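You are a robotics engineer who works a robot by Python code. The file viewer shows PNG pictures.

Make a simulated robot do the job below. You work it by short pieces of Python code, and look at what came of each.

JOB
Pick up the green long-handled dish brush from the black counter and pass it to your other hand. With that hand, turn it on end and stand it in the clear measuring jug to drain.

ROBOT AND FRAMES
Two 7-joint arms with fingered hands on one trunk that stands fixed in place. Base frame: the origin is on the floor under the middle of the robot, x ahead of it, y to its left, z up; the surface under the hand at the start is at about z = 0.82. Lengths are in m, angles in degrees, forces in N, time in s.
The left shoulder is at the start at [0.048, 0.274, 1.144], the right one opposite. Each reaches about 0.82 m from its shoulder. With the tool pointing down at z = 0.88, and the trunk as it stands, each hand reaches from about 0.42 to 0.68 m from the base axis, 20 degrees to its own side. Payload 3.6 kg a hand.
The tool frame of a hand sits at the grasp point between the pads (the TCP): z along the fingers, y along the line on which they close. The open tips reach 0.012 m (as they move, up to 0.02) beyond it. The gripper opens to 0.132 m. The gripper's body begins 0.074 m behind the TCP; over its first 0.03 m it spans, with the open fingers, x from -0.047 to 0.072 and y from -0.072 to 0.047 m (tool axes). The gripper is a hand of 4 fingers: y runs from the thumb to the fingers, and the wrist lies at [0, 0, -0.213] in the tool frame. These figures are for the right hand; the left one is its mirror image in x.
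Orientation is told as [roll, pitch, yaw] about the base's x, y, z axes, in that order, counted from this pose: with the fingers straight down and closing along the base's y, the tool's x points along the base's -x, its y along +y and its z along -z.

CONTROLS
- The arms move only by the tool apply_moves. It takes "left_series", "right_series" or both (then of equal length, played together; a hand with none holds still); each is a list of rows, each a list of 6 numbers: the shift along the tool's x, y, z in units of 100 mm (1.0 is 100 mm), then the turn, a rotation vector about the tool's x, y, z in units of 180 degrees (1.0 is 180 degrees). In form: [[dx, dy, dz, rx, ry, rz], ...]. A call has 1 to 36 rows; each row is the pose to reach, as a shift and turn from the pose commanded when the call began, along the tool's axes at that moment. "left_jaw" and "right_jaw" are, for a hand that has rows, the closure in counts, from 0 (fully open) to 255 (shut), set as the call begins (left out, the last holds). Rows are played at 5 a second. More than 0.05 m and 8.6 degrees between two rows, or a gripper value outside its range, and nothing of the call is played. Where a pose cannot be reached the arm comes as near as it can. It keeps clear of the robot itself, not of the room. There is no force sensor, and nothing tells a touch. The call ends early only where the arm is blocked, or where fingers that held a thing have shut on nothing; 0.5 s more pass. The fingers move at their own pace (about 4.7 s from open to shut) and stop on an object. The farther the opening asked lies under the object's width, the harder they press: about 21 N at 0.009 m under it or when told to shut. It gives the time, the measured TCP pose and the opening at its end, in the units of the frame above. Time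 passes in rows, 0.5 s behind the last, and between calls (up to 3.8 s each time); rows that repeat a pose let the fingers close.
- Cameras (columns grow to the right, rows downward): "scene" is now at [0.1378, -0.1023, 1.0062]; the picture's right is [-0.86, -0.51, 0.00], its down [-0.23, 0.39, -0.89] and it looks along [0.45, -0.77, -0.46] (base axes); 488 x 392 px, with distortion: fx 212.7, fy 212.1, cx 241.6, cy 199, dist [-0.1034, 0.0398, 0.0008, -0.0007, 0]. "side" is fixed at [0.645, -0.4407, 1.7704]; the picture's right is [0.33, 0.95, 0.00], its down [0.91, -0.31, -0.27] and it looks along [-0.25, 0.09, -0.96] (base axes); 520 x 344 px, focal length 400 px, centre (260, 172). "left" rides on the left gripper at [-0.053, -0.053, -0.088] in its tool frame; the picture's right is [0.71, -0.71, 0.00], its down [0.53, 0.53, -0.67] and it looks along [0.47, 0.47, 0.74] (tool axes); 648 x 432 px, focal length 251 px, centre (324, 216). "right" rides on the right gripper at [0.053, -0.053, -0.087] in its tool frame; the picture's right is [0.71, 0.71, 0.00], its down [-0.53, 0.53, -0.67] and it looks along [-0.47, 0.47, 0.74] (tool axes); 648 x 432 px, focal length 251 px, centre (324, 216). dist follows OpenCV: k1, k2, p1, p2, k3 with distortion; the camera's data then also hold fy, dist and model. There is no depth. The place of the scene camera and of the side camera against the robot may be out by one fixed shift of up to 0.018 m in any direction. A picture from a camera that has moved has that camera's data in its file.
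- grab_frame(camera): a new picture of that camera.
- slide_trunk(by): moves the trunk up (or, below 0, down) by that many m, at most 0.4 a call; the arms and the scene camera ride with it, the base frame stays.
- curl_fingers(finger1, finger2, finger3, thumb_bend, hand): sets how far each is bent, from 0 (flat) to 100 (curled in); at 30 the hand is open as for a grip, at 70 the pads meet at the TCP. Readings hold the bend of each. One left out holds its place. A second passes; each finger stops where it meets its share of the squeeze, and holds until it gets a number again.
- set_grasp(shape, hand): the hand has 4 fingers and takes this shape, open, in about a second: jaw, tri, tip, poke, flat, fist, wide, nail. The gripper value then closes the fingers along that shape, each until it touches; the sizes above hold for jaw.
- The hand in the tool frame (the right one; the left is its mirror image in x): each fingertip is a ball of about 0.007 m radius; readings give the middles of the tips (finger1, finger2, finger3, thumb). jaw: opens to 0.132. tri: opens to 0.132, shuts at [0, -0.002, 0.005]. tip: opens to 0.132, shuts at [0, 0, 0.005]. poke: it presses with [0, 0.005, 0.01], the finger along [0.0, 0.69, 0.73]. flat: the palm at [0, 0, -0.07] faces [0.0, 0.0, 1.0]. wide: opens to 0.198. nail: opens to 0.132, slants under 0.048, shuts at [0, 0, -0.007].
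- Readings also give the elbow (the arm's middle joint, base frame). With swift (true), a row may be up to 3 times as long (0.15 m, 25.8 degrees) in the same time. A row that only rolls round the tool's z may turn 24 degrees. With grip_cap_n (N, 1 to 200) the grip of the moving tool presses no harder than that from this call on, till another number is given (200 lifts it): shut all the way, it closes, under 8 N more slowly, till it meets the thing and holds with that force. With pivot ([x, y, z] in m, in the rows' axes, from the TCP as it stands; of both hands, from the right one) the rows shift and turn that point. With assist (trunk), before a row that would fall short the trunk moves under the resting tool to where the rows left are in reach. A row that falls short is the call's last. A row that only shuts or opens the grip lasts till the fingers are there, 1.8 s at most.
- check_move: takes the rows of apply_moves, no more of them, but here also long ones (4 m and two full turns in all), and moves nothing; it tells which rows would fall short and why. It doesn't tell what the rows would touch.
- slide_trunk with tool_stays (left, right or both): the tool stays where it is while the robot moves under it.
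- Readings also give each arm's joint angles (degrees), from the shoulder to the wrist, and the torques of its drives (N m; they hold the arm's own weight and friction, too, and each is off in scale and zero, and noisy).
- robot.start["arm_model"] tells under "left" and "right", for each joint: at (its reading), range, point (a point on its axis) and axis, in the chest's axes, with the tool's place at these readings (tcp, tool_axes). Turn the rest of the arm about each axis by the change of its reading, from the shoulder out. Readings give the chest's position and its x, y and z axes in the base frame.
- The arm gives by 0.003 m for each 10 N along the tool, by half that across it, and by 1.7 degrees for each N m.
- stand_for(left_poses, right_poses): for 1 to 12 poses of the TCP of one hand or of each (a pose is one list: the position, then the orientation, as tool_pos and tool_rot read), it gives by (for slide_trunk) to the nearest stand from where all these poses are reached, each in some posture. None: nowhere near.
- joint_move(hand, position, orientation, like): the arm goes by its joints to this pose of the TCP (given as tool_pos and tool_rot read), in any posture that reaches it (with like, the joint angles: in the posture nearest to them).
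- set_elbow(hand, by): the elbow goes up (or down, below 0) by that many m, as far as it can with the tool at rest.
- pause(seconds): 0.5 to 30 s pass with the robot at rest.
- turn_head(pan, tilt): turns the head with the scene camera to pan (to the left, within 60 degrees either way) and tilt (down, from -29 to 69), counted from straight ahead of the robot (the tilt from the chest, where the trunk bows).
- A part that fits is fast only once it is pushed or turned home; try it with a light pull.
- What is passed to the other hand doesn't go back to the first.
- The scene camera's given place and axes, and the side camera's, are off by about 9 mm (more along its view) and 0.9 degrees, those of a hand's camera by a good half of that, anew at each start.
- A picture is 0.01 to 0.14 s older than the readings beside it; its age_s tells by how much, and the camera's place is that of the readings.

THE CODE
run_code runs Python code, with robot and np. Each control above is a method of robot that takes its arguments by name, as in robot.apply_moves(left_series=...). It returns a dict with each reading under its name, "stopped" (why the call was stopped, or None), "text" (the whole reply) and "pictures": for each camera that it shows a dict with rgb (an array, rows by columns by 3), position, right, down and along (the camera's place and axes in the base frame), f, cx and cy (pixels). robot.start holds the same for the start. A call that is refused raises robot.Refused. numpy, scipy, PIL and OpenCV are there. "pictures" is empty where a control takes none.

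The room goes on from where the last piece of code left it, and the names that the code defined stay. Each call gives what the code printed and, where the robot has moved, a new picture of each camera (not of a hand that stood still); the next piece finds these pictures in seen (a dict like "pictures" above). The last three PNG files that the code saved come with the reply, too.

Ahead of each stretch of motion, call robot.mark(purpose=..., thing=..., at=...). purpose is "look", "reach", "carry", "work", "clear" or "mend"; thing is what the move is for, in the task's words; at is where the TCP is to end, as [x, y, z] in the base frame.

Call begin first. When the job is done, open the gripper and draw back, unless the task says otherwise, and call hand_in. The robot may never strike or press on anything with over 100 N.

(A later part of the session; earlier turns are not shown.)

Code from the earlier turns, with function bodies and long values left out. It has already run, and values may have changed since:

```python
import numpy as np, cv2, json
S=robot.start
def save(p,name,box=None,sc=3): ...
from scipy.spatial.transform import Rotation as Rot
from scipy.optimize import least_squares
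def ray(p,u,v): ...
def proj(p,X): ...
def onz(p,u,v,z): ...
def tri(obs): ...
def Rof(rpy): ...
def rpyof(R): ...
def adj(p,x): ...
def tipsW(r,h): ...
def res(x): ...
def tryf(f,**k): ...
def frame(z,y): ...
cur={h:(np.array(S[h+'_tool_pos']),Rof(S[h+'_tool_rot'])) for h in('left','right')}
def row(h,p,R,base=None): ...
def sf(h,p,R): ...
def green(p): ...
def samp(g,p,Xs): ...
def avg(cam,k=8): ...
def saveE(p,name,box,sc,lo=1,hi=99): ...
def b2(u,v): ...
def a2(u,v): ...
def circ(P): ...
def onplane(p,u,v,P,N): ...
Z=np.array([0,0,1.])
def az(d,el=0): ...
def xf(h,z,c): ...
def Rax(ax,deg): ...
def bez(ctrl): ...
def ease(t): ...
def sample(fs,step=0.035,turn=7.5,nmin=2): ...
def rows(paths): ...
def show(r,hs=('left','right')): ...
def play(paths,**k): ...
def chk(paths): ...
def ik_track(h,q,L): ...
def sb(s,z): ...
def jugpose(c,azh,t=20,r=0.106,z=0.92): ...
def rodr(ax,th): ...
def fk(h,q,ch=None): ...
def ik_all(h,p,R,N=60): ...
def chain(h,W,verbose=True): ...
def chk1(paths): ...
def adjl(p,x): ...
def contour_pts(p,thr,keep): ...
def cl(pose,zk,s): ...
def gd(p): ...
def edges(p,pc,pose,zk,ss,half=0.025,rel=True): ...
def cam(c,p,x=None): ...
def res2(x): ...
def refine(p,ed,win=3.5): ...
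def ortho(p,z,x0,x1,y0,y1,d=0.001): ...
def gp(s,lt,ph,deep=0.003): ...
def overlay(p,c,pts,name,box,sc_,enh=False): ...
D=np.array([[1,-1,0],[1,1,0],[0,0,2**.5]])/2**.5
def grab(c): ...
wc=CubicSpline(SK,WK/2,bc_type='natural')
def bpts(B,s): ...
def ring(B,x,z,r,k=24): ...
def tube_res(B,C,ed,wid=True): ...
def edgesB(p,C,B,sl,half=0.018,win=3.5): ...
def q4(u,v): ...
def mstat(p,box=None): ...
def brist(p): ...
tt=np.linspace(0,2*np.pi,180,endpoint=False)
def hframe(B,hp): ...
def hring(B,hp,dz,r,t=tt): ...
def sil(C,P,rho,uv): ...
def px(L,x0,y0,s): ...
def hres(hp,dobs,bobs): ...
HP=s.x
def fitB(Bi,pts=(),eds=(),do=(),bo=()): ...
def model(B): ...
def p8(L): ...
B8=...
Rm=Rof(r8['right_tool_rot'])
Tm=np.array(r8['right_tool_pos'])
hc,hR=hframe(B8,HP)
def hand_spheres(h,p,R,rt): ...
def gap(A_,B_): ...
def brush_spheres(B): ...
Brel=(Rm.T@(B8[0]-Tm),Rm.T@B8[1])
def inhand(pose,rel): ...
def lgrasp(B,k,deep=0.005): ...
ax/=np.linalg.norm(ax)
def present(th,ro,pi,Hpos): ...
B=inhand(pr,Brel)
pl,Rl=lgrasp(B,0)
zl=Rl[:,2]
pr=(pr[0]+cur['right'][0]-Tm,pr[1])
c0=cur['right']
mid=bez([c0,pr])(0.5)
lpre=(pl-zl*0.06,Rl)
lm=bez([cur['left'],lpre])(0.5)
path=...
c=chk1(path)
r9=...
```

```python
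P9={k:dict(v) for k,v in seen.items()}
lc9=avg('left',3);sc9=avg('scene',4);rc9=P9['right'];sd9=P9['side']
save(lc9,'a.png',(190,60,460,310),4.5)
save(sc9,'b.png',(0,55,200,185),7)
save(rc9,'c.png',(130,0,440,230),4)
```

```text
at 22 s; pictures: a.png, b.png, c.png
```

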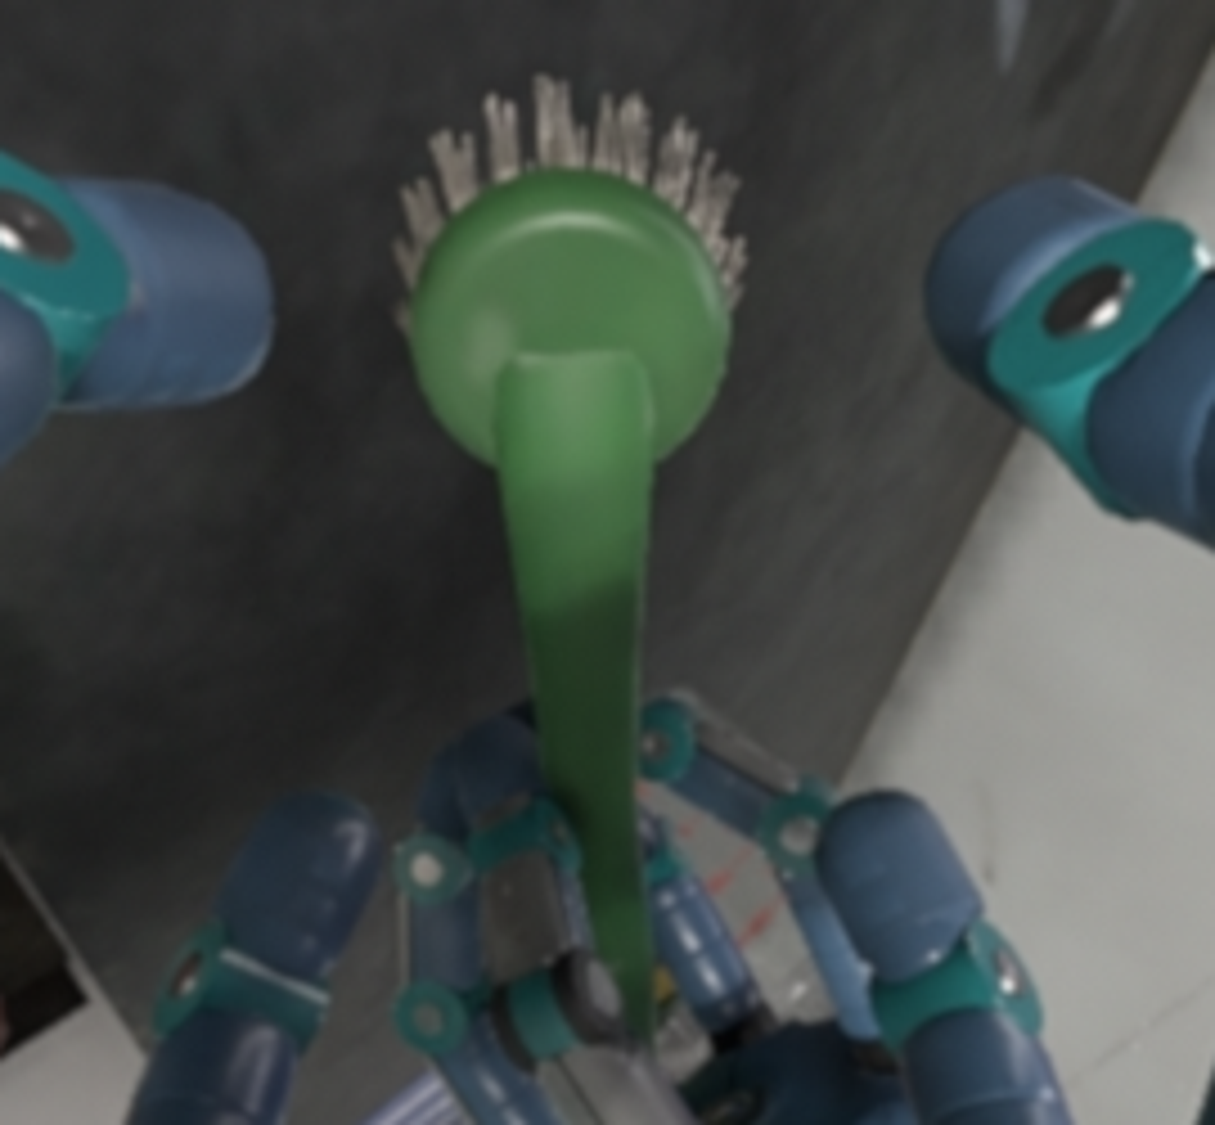

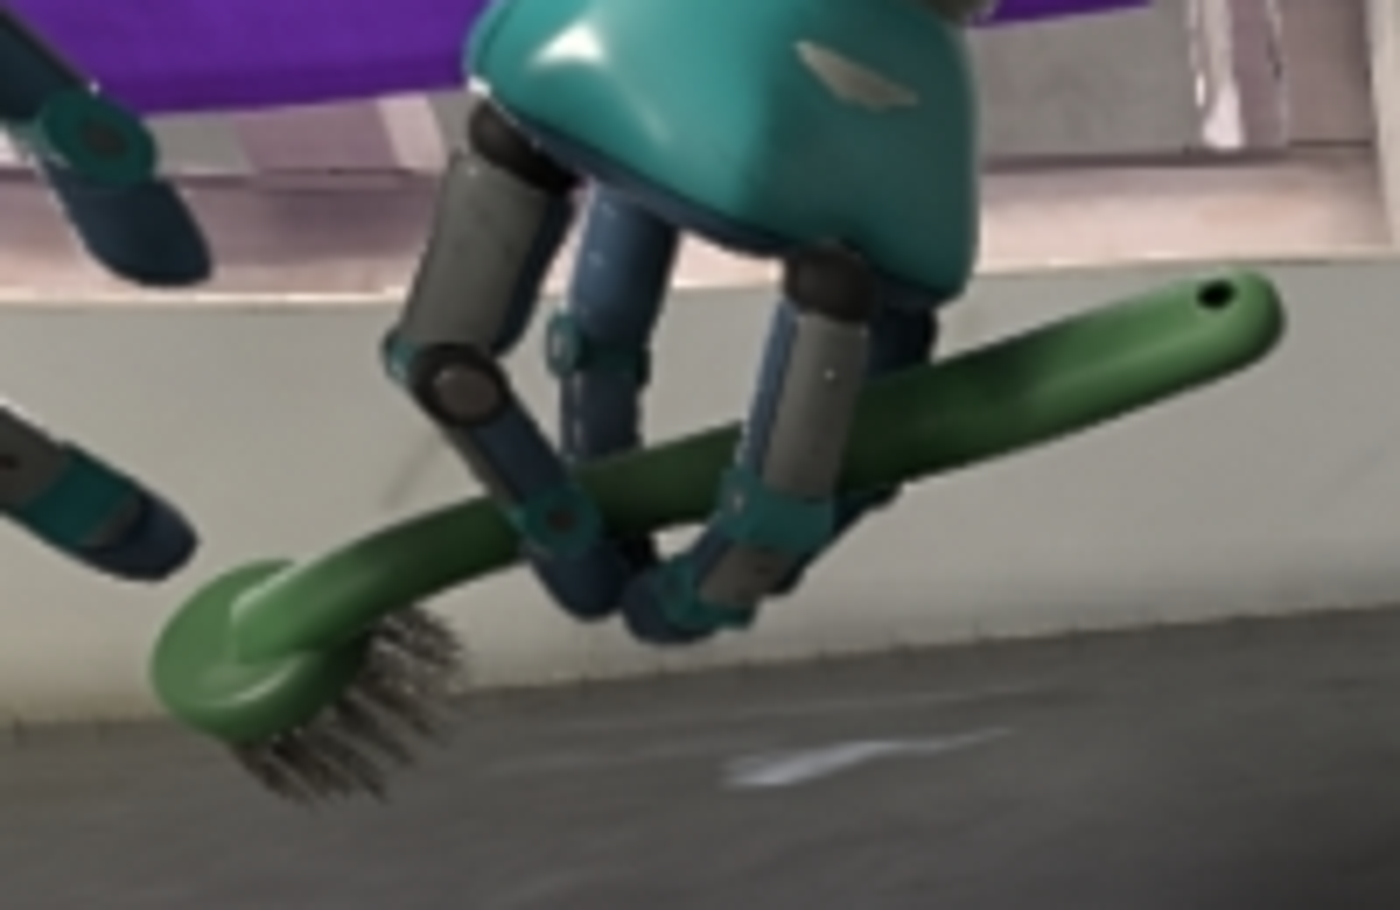

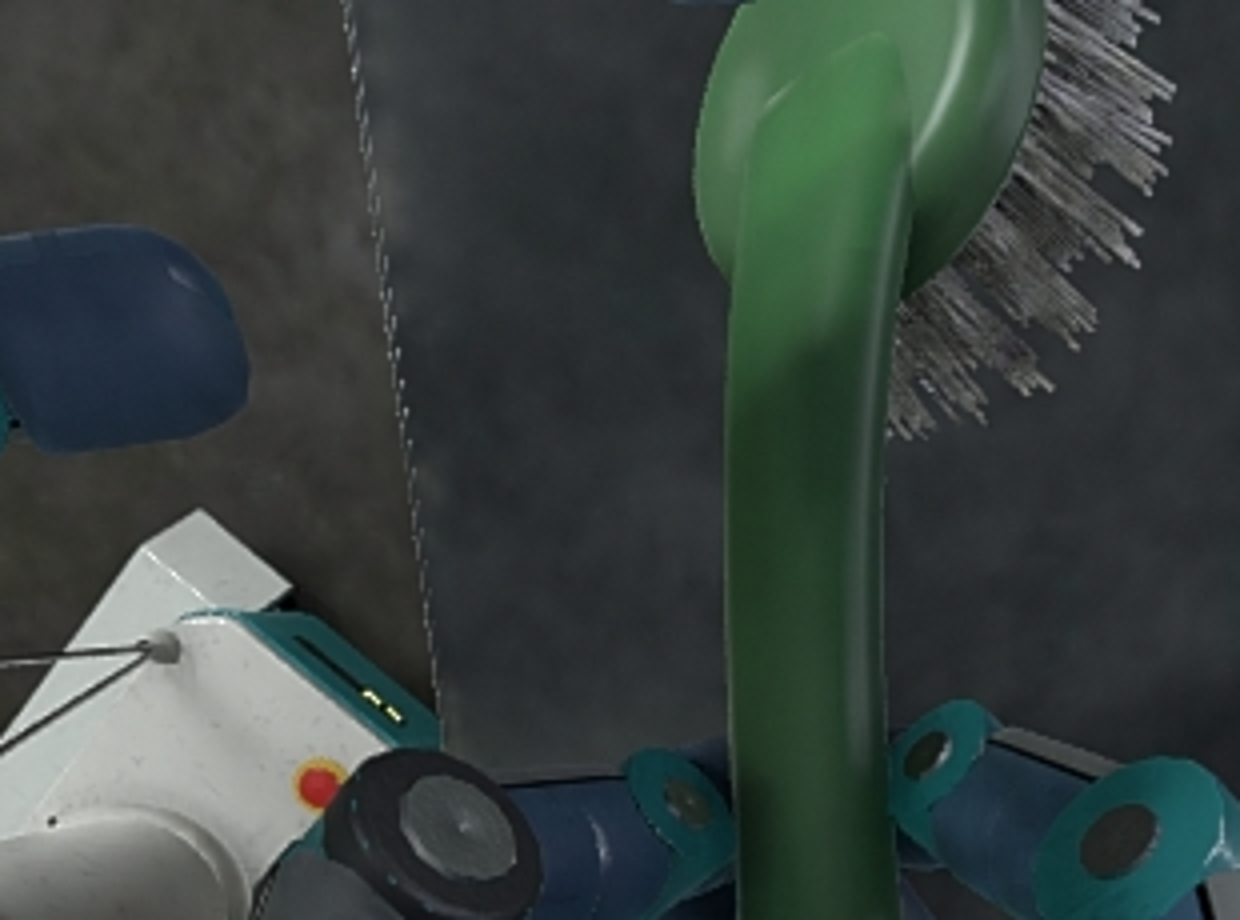

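```python
tL=tipsW(r9,'left');tR=tipsW(r9,'right');tL0=tipsW(S,'left')
print(proj(lc9,tL),proj(cam('right',rc9),tL),proj(cam('scene',sc9),tL),proj(cam('scene',sc9),tR))
fl=lambda L:px(L,190,60,4.5);fs=lambda L:px(L,0,55,7);fr=lambda L:px(L,130,0,4)
print(fl([(190,295),(320,850),(878,848),(1020,275)]),fr([(150,335)]),fs([(165,240),(155,540),(590,580),(660,605)]))
pr9=(np.array(r9['right_tool_pos']),Rof(r9['right_tool_rot']));pl9=(np.array(r9['left_tool_pos']),Rof(r9['left_tool_rot']))
Bi=inhand(pr9,Brel)
def near(C,T,uv): return T[np.argmin(np.linalg.norm(proj(C,T)-uv,axis=1))]
kn=[('l',tL[i],uv,2) for i,uv in enumerate(fl([(190,295),(320,850),(878,848),(1020,275)]))]
kn+=[('r',near(cam('right',rc9),tL,uv),uv,4) for uv in fr([(150,335)])]
kn+=[('s',near(cam('scene',sc9),tL,uv),uv,1) for uv in fs([(165,240),(155,540)])]+[('s',tR[3],fs([(590,580)])[0],1),('s',tR[2],fs([(660,605)])[0],1)]
def unpack(x):
    x=x-1
    return (Bi[0]+x[:3],Rot.from_rotvec(x[3:6]).as_matrix()@Bi[1]),{'l':adjl(lc9,x[6:12]),'r':adjl(cam('right',rc9),x[12:18]),'s':adj(cam('scene',sc9),x[18:24])},HP+x[24:31]*np.array([1,1,100,1,1,1,1])
def f(x):
    B,C,hp=unpack(x);x=x-1
    r=list(x[3:6]/0.3)+list(x[6:9]/.003)+list(x[9:12]/.008)+list(x[12:15]/.0012)+list(x[15:18]/.004)+list(x[18:21]/.004)+list(x[21:24]/.006)+list(x[24:31]/[.002,.002,.05,.0005,.002,.003,.002])
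    for c,Xw,uv,sg in kn: r+=list((proj(C[c],Xw)[0]-uv)/sg)
    r+=list((proj(C['s'],B[0]+B[1]@[0,0,.008])[0]-fs([(1215,295)])[0])/0.8)
    r+=tube_res(B,C['r'],list(zip(fr([(724,450),(726,650),(737,900)]),fr([(887,450),(885,650),(898,900)])))+[((319.5,380),(375,380))])
    r+=tube_res(B,C['l'],list(zip(fl([(510,550),(525,650),(540,740)]),fl([(646,550),(641,650),(638,740)]))))
    r+=hres(hp,[(C['l'],B,fl([(411,330),(430,245),(490,187),(570,167),(660,195),(715,265),(731,340),(712,410),(660,460),(490,463),(435,410)])),
      (C['r'],B,fr([(738,10),(706,85),(694,170),(703,240),(728,282),(910,298),(970,240),(1020,145),(1046,40)])),
      (C['s'],B,fs([(152,665),(175,612),(225,574),(280,558),(165,710),(215,738),(275,732),(330,695),(365,650)]))],
      [(C['l'],B,fl([(395,245),(405,188),(435,133),(492,95),(550,76),(635,95),(682,120),(738,178),(746,265)])),(C['r'],B,fr([(910,438),(982,422),(1052,390),(1096,325),(1138,266),(1168,170),(1174,92)])),(C['s'],B,fs([(300,803),(385,797),(440,735),(468,680)]))])
    return np.array(r)
s=least_squares(f,np.ones(31),loss='soft_l1',x_scale=0.01,diff_step=2e-5);print('rms',np.sqrt(np.mean(s.fun**2)),(s.x-1)[:24].reshape(4,6))
B9,C9,HP9=unpack(s.x);print(HP9);CL=(s.x-1)[6:12]
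DL=np.array([[-1,-1,0],[1,-1,0],[0,0,2**.5]])/2**.5
hc9,hR9=hframe(B9,HP9);print('head in left (cam dir, right, depth)',(hc9-pl9[0])@pl9[1]@DL.T,'axes',hR9.T@pl9[1]@DL.T)
print('in right',(hc9-pr9[0])@pr9[1]@D.T,(bpts(B9,[0,0.06])-pr9[0])@pr9[1]@D.T)
overlay(lc9,C9['l'],model(B9)+[(tL,(255,0,0)),(tR,(255,0,0))],'a.png',(190,60,460,310),4)
```

```text
[[243.7055 143.2813]
 [267.7977 251.0823]
 [383.3682 250.7669]
 [411.7782 137.4402]] [[ 160.003  -123.4876]
 [ 159.5914   73.1744]
 [ 288.5822  -89.4566]
 [ 297.9403 -510.8772]] [[-55.2166 143.2848]
 [ 12.1803 129.2081]
 [ 14.5297  87.7865]
 [-48.1646  99.1547]] [[ 87.0353 136.157 ]
 [ 95.4402 139.0658]
 [ 92.8048 141.9696]
 [ 83.8013 138.3722]]
[(231.72222222222223, 125.05555555555556), (260.6111111111111, 248.38888888888889), (384.6111111111111, 247.94444444444446), (416.16666666666663, 120.61111111111111)] [(167.0, 83.25)] [(23.071428571428573, 88.78571428571428), (21.642857142857142, 131.64285714285714), (83.78571428571429, 137.35714285714286), (93.78571428571429, 140.92857142857144)]
rms 0.8537707255853626 [[ 0.0023  0.003   0.0052 -0.0125  0.0356 -0.0032]
 [ 0.0014  0.0032  0.009   0.0017  0.0005 -0.0007]
 [-0.001  -0.0013 -0.002   0.0005 -0.0014 -0.0007]
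 [-0.0049  0.0053  0.0007  0.0009 -0.0015  0.0004]]
[ 0.2125  0.0218 -5.6553  0.0211  0.0075 -0.0222  0.0264]
head in left (cam dir, right, depth) [ 0.0036 -0.0039  0.0627] axes [[ 0.9997 -0.0207  0.0116]
 [-0.0205 -0.9997 -0.0142]
 [ 0.0119  0.014  -0.9998]]
in right [0.0674 0.0059 0.0476] [[-0.0892  0.009  -0.0975]
 [-0.0442  0.0072 -0.0572]]
at 22 s; pictures: a.png
```

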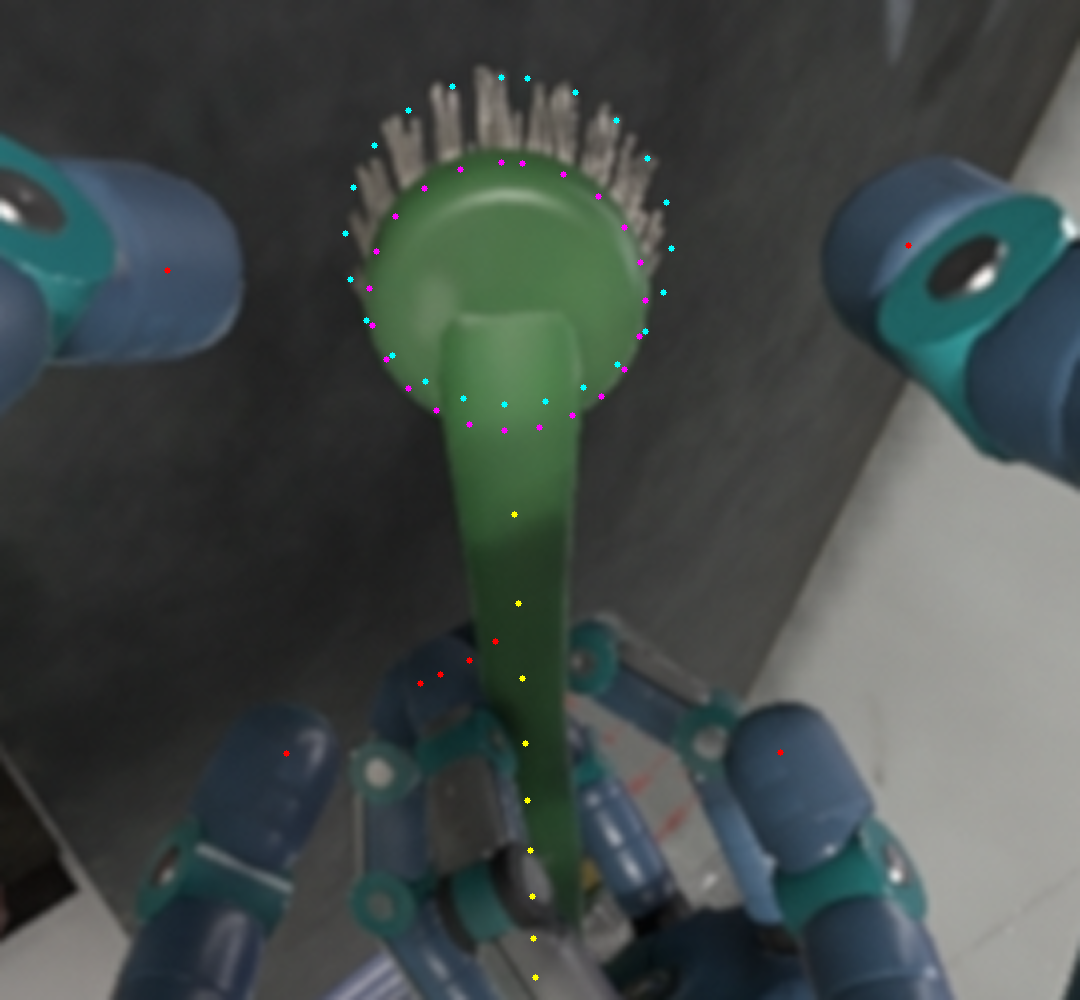

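```python
HP=HP9.copy()
cur['left']=(pl9[0].copy(),cur['left'][1])
pl=cur['left'][0]+pl9[1]@(DL.T@np.array([0.0036,-0.0039,0.0625]));Rl=cur['left'][1]
path=sample({'left':bez([cur['left'],(pl-Rl[:,2]*0.03,Rl),(pl,Rl)])},step=0.018)
c=chk1(path);print(c,gap(hand_spheres('left',pl,Rl,0.041),hand_spheres('right',*pr9,0.009)))
if c.startswith('every'):
    robot.mark(purpose='reach',thing='green dish brush, in the other hand',at=[float(v) for v in pl])
    r=play(path,left_jaw=135);r10=dict(r)
    lc10=avg('left',2);sc10=avg('scene',4);rc10=grab('right')
    save(lc10,'a.png',(190,60,460,310),4.5)
    saveE(sc10,'b.png',(0,90,110,185),10)
    save(rc10,'c.png',(170,0,480,230),4)
```

```text
every row is in reach 0.026877991894353352
left rows 5 err [ 0.0006  0.0017 -0.0011] 0.44
stopped None clock 23.3 chest [0.0099, -0.0004, 1.1162]
left
  ('tool_pos', [0.5509, -0.2119, 0.9364])
  ('tool_rot', [-23.5, 38.6, 83.0])
  ('grip_width', 0.0614)
  ('bend', [51.0, 51.0, 51.0, 52.0])
  ('fingertips', [[-0.0382, -0.0001, 0.0046], [0.0005, 0.039, 0.005], [0.0383, -0.0001, 0.0053], [-0.0002, -0.0376, 0.0052]])
  ('joint angles', [93.7, 3.8, -78.0, 54.0, -95.8, 40.4, 72.5])
  ('joint torques', [17.08, 3.76, 4.49, 1.4, -0.17, -0.49, 0.1])
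  ('elbow', [0.3448, 0.1725, 1.1189])
at 23 s; pictures: scene, left, side, a.png, b.png, c.png
```

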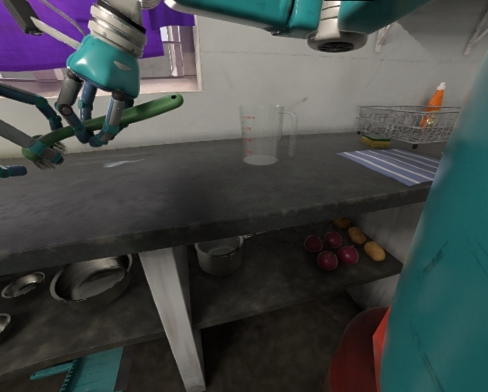

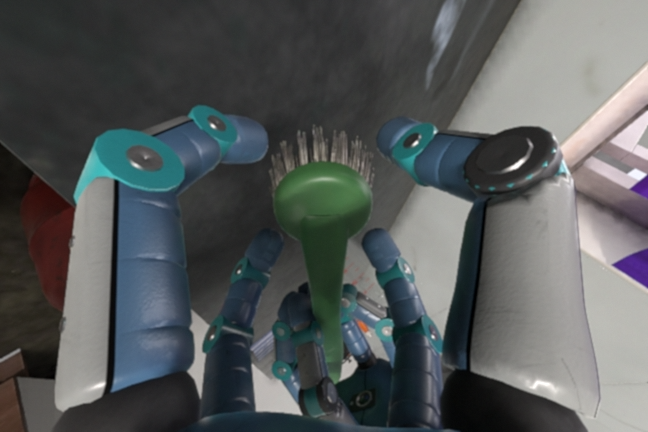

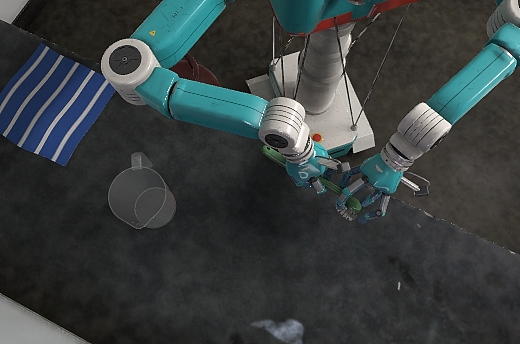

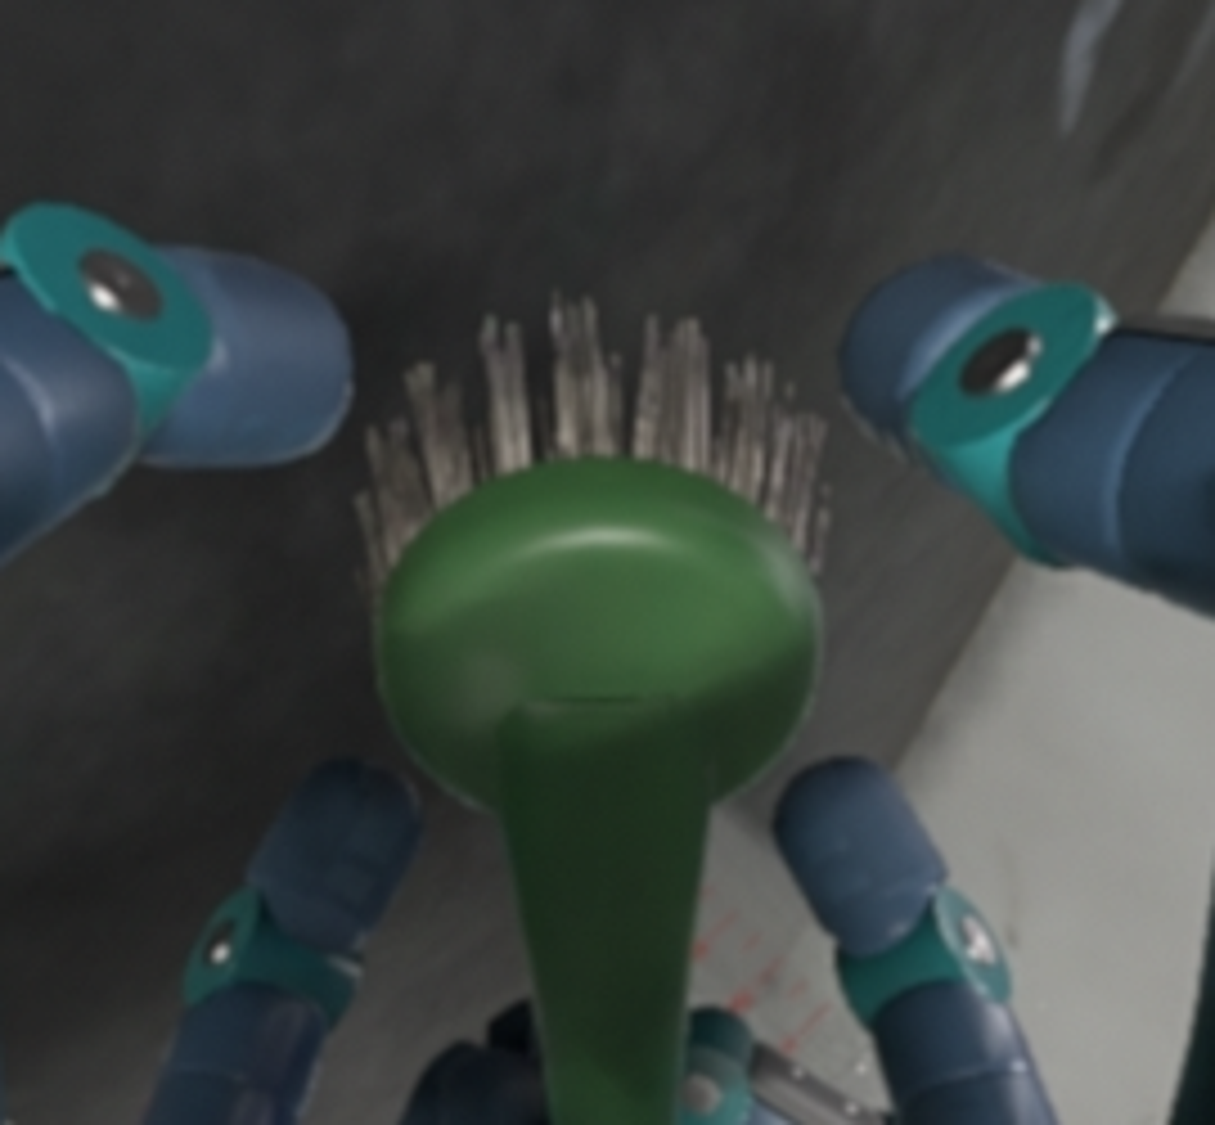

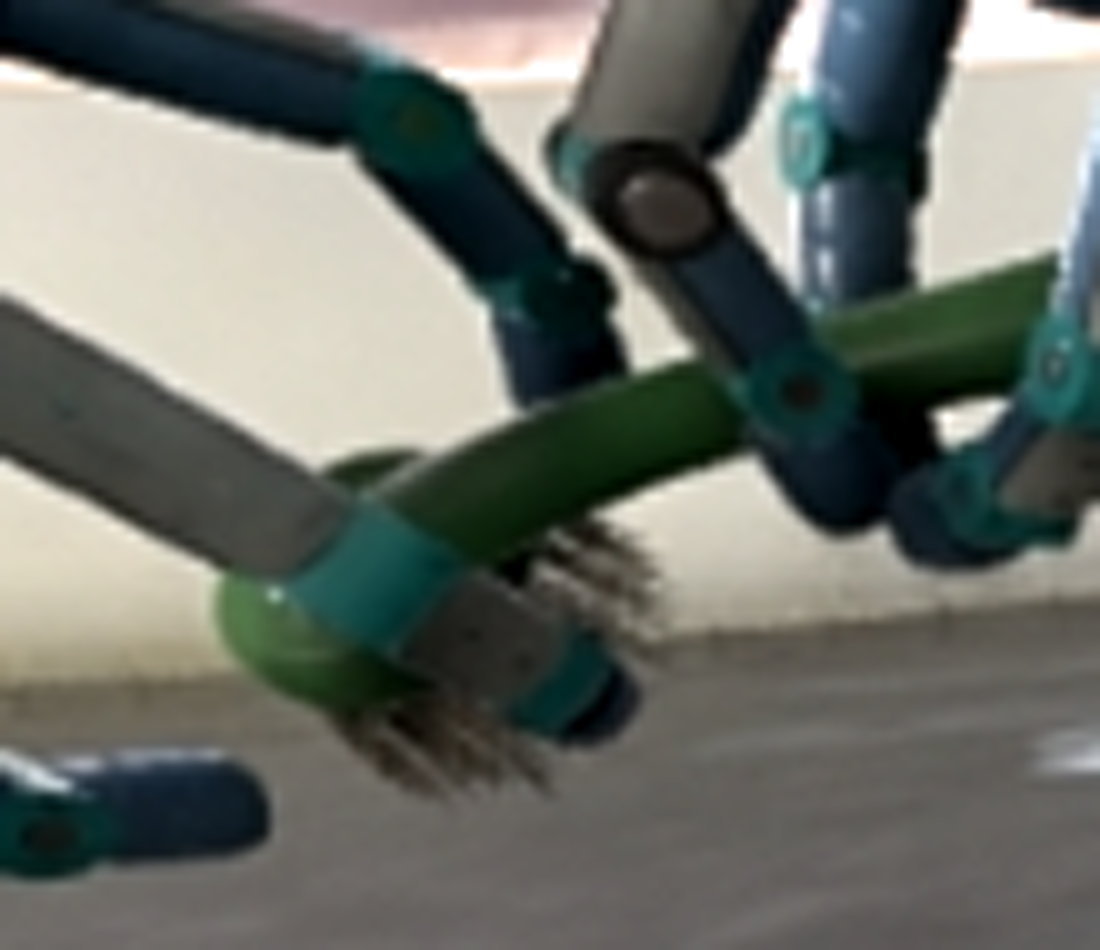

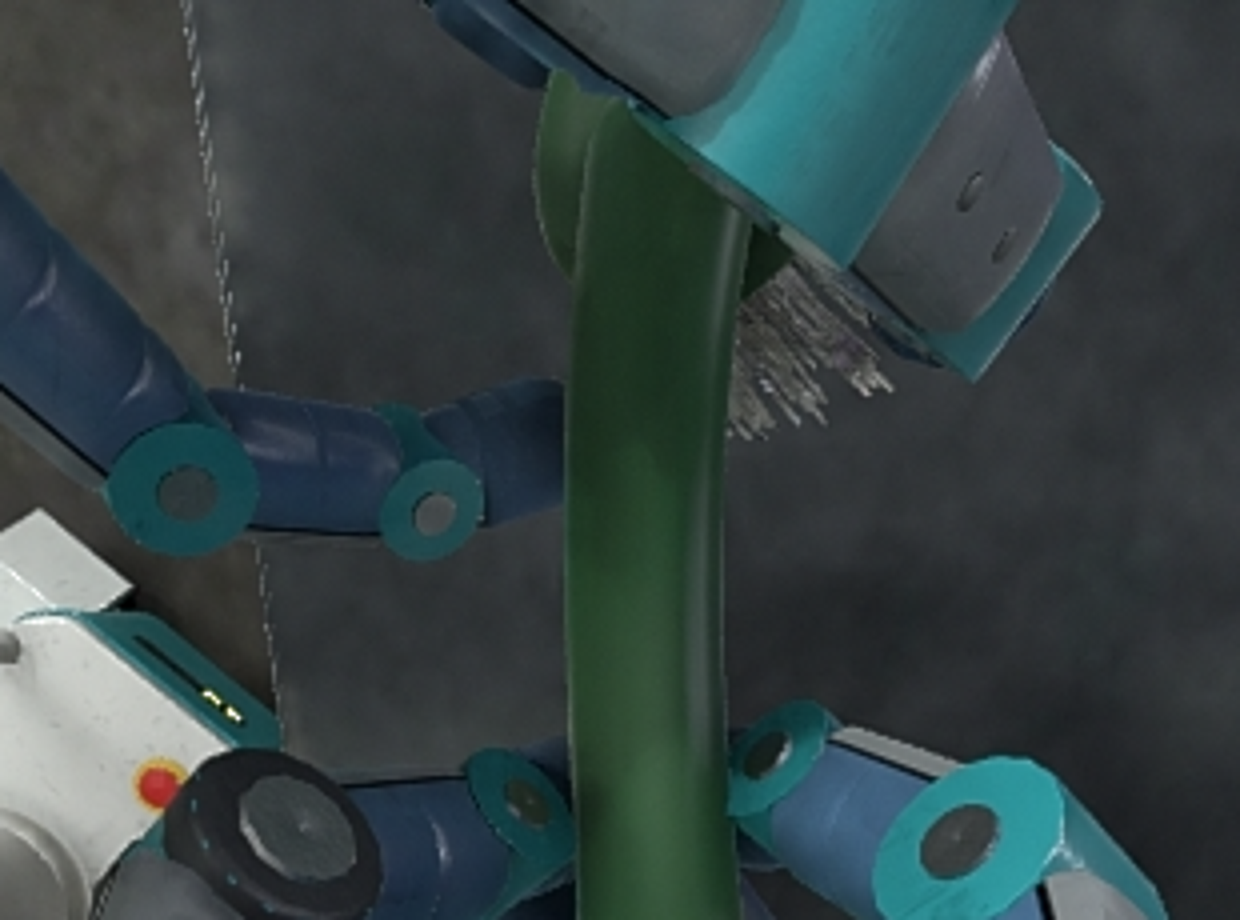

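```python
def camL(p): return adjl(p,CL)
def poseof(r,h): return np.array(r[h+'_tool_pos']),Rof(r[h+'_tool_rot'])
Cl=camL(lc10)
B10=fitB(B9,[],[(Cl,list(zip(fl([(515,900),(535,1000),(550,1100)]),fl([(700,900),(688,1000),(673,1100)]))),True)],
 [(Cl,fl([(378,640),(397,567),(455,505),(530,467),(605,457),(690,470),(760,515),(808,575),(822,640),(800,730),(725,800),(480,805),(405,740)]))],
 [(Cl,fl([(360,495),(372,428),(418,368),(490,318),(570,297),(690,320),(752,358),(820,417),(828,490)]))])
p10=poseof(r10,'left');hc_,hR_=hframe(B10,HP);off=(hc_-p10[0])@p10[1]@DL.T;print(off,hR_.T@p10[1]@DL.T)
if np.abs(off).max()<0.003:
    robot.mark(purpose='reach',thing='green dish brush, in the other hand',at=[float(v) for v in pl])
    r=play({'left':[cur['left']]*3},left_jaw=255,grip_cap_n=7);r11=dict(r)
    lc11=avg('left',2);sc11=avg('scene',4);rc11=grab('right')
    save(lc11,'a.png',(190,60,460,310),4.5)
    saveE(sc11,'b.png',(0,70,200,185),7)
    save(rc11,'c.png',(170,0,480,230),4)
    show(r,('right',))
```

```text
rms 0.25
[-0.0024  0.001   0.0014] [[ 0.9998 -0.0159 -0.0146]
 [-0.0163 -0.9995 -0.0272]
 [-0.0142  0.0274 -0.9995]]
left rows 3 err [ 0.0005  0.0017 -0.001 ] 0.36
stopped None clock 25.5 chest [0.0098, -0.0003, 1.1162]
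left
  ('tool_pos', [0.5508, -0.2119, 0.9365])
  ('tool_rot', [-23.6, 38.6, 83.0])
  ('grip_width', 0.0339)
  ('bend', [59.0, 58.0, 59.0, 61.0])
  ('fingertips', [[-0.0237, -0.0001, 0.0053], [0.0, 0.026, 0.0058], [0.026, 0.0006, 0.0042], [0.0001, -0.023, 0.0054]])
  ('joint angles', [93.7, 3.8, -78.1, 54.0, -95.9, 40.4, 72.7])
  ('joint torques', [16.83, 4.02, 4.57, 2.29, 0.06, -0.36, -0.01])
  ('elbow', [0.3448, 0.1725, 1.1189])
stopped None clock 25.5 chest [0.0098, -0.0003, 1.1162]
right
  ('tool_pos', [0.4847, -0.2635, 0.9461])
  ('tool_rot', [-20.5, 21.0, 173.0])
  ('grip_width', 0.0137)
  ('bend', [70.0, 71.0, 70.0, 66.0])
  ('fingertips', [[0.0093, -0.0004, 0.0033], [0.0004, 0.0076, 0.0022], [-0.0089, 0.0001, 0.0033], [-0.0007, -0.0085, 0.003]])
  ('joint angles', [57.1, 74.6, -47.9, 117.6, -98.8, 66.2, -31.1])
  ('joint torques', [9.98, 6.43, 7.31, -0.13, -0.29, -0.55, 0.05])
  ('elbow', [0.2116, -0.5444, 1.1129])
at 26 s; pictures: scene, left, side, a.png, b.png, c.png
```

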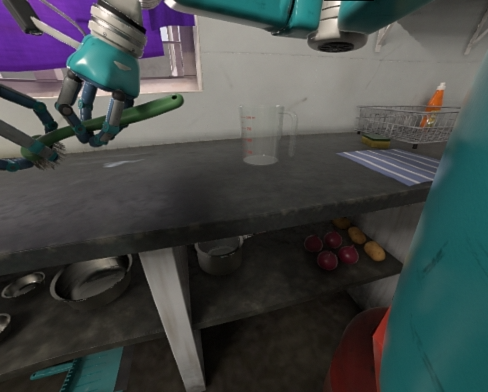

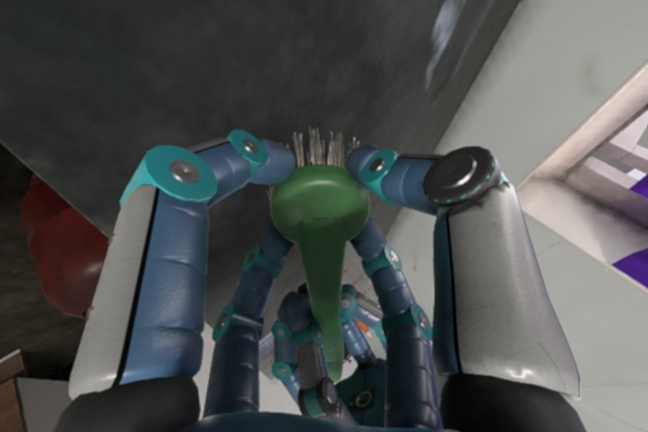

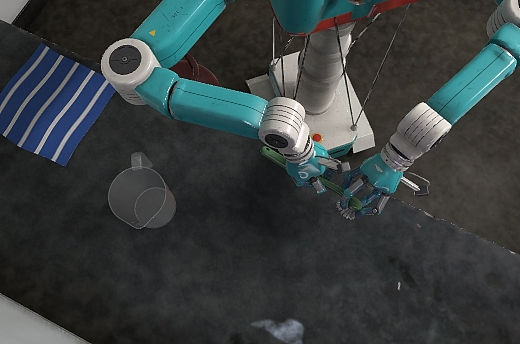

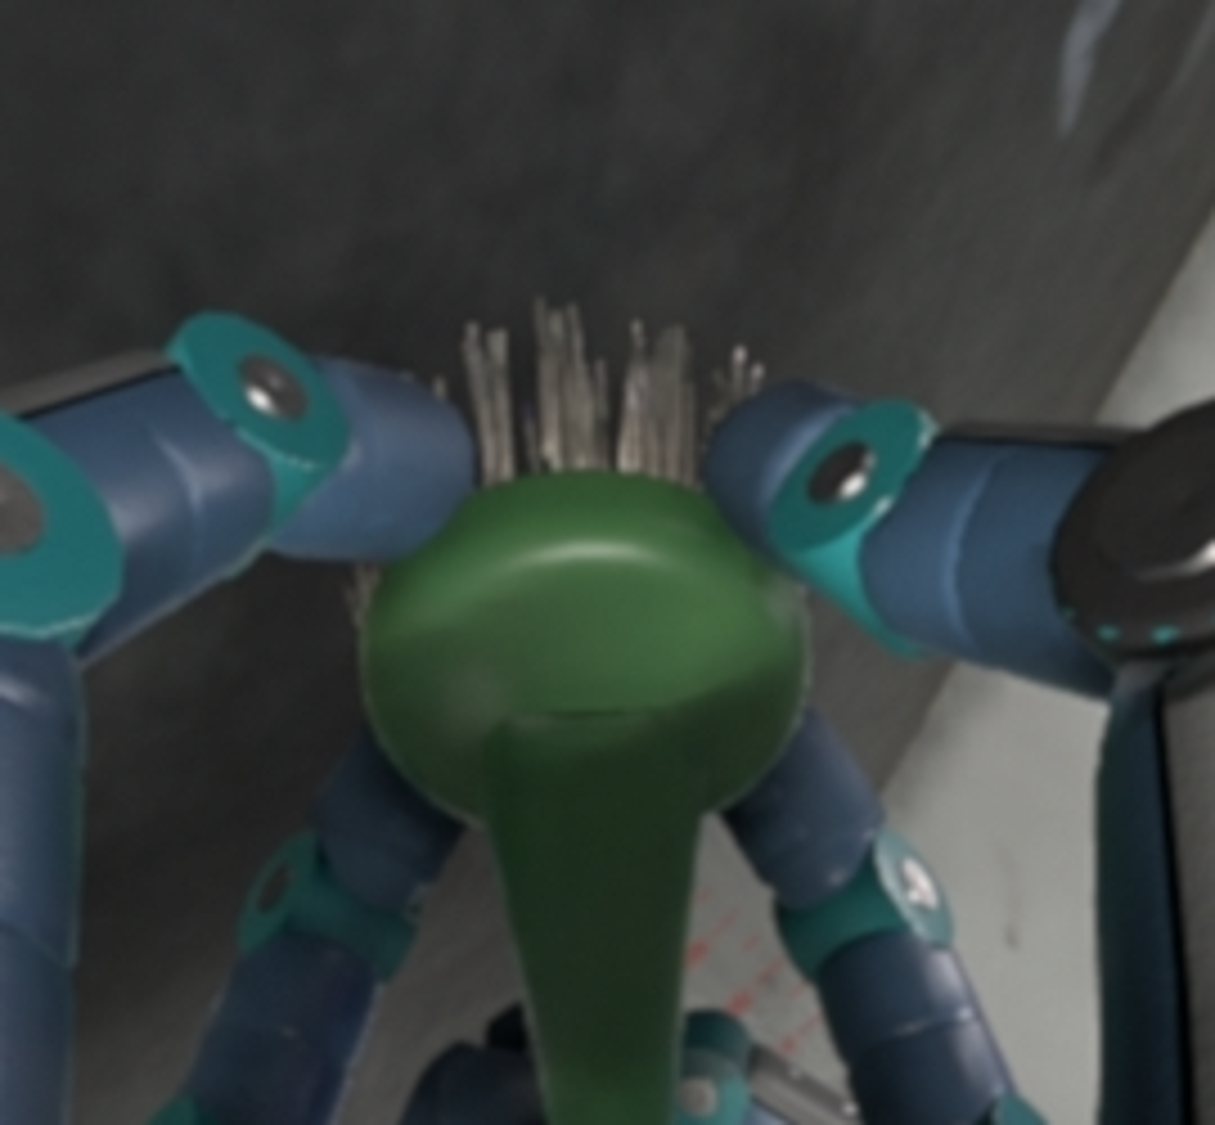

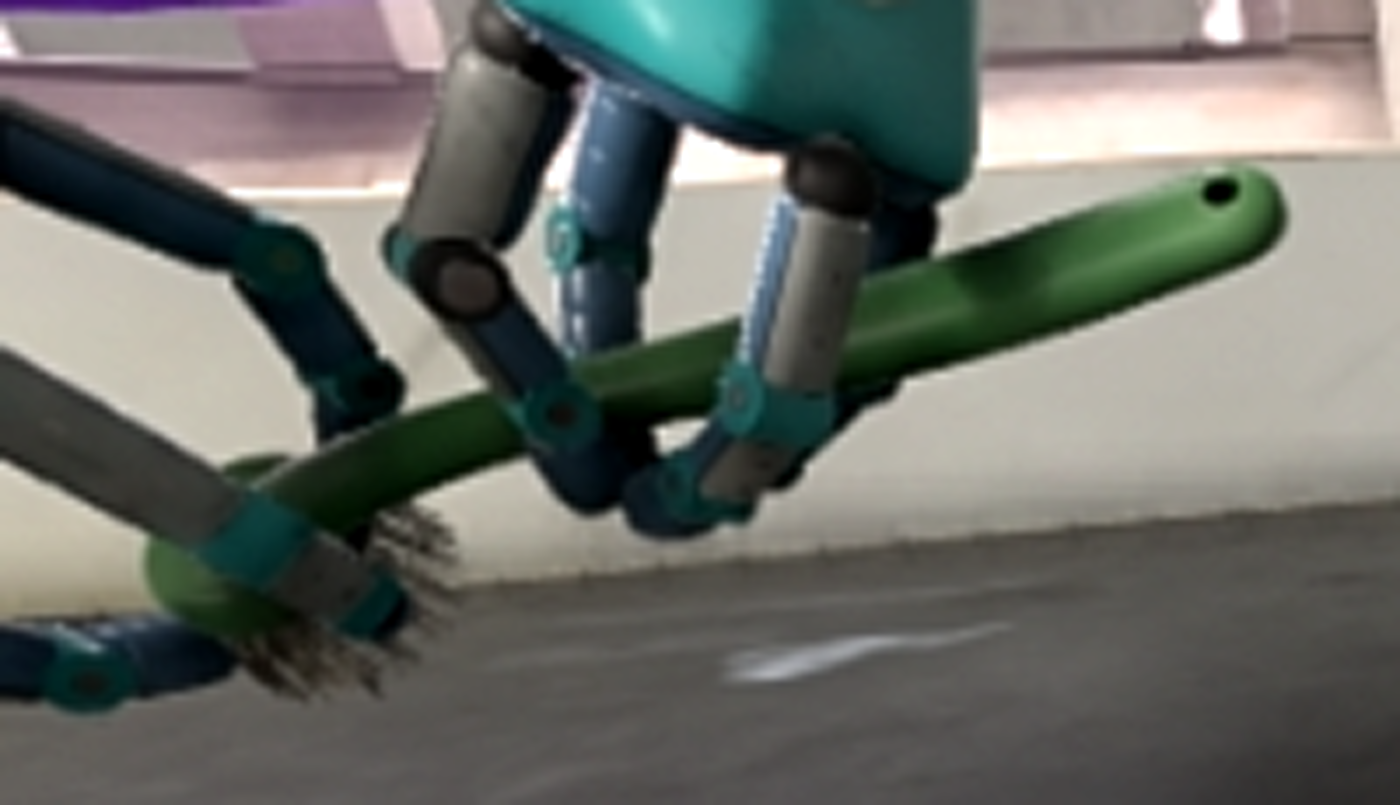

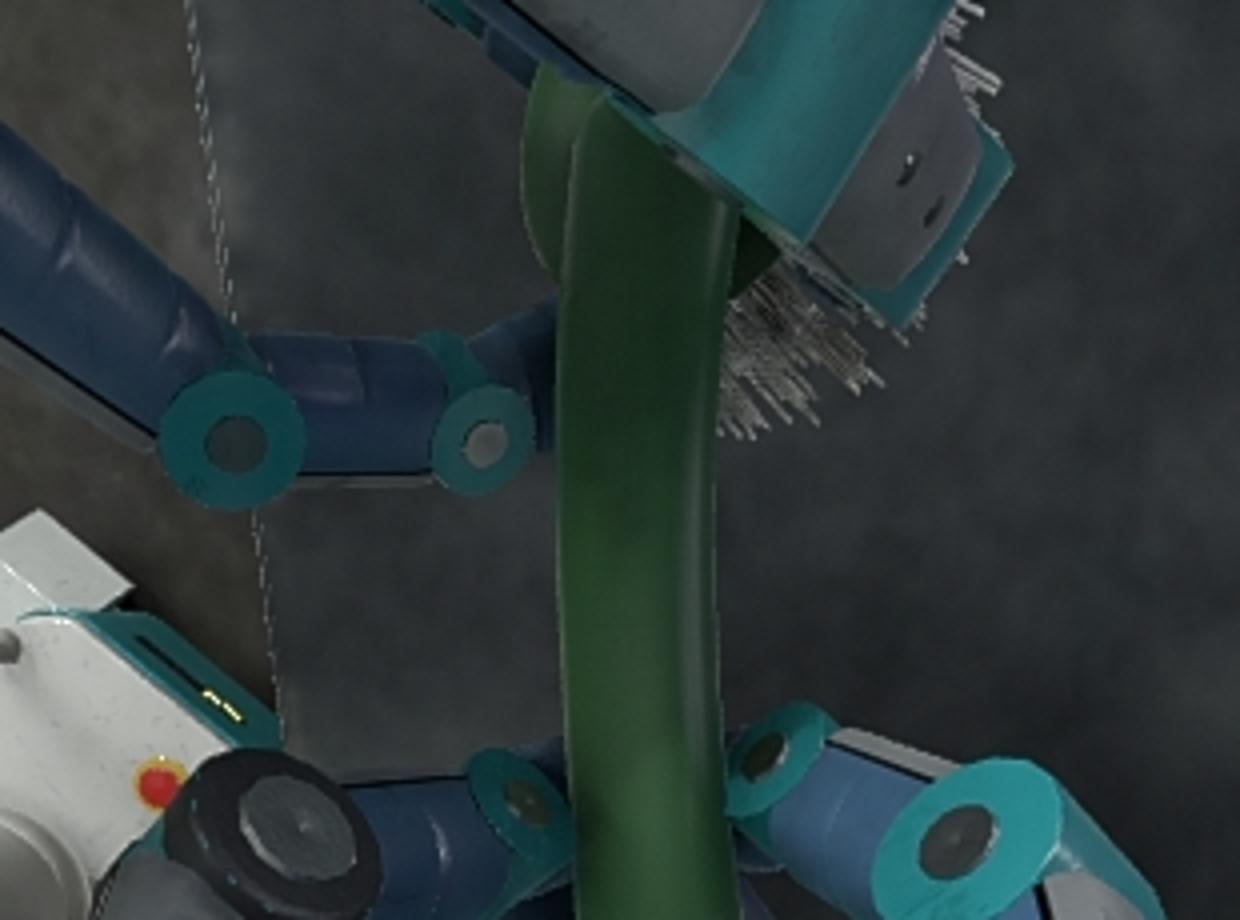

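```python
robot.mark(purpose='clear',thing='green dish brush',at=[float(v) for v in cur['right'][0]])
r=play({'left':[cur['left']],'right':[cur['right']]},right_jaw=185,grip_cap_n=11);r12=dict(r)
lc12=avg('left',2);sc12=avg('scene',4);rc12=grab('right')
save(np.hstack([lc11['rgb'][100:420,200:450],lc12['rgb'][100:420,200:450]]),'a.png',None,3)
saveE(sc12,'b.png',(0,70,200,185),7)
```

```text
left rows 1 err [ 0.0004  0.0017 -0.0013] 0.24
right rows 1 err [-0.0014 -0.001   0.0004] 0.11
stopped None clock 26.5 chest [0.0098, -0.0003, 1.1162]
left
  ('tool_pos', [0.5507, -0.2119, 0.9362])
  ('tool_rot', [-23.7, 38.3, 82.9])
  ('grip_width', 0.0342)
  ('bend', [60.0, 58.0, 59.0, 61.0])
  ('fingertips', [[-0.0237, -0.0001, 0.0053], [0.0, 0.026, 0.0058], [0.0248, 0.0002, 0.0049], [0.0003, -0.0221, 0.006]])
  ('joint angles', [93.7, 3.8, -78.2, 54.1, -96.0, 40.4, 72.7])
  ('joint torques', [17.89, 4.18, 4.45, 1.81, -0.07, -0.57, 0.07])
  ('elbow', [0.3429, 0.1723, 1.119])
right
  ('tool_pos', [0.4849, -0.2636, 0.9464])
  ('tool_rot', [-20.5, 21.0, 172.9])
  ('grip_width', 0.0353)
  ('bend', [59.0, 59.0, 59.0, 60.0])
  ('fingertips', [[0.0246, 0.0001, 0.0049], [0.0003, 0.025, 0.005], [-0.0246, 0.0003, 0.0048], [0.0007, -0.0243, 0.0058]])
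  ('joint angles', [57.1, 74.6, -47.8, 117.6, -98.9, 66.2, -31.1])
  ('joint torques', [9.84, 5.66, 6.78, 0.26, -0.14, -0.39, 0.02])
  ('elbow', [0.2116, -0.5444, 1.1129])
at 27 s; pictures: scene, right, side, a.png, b.png
```

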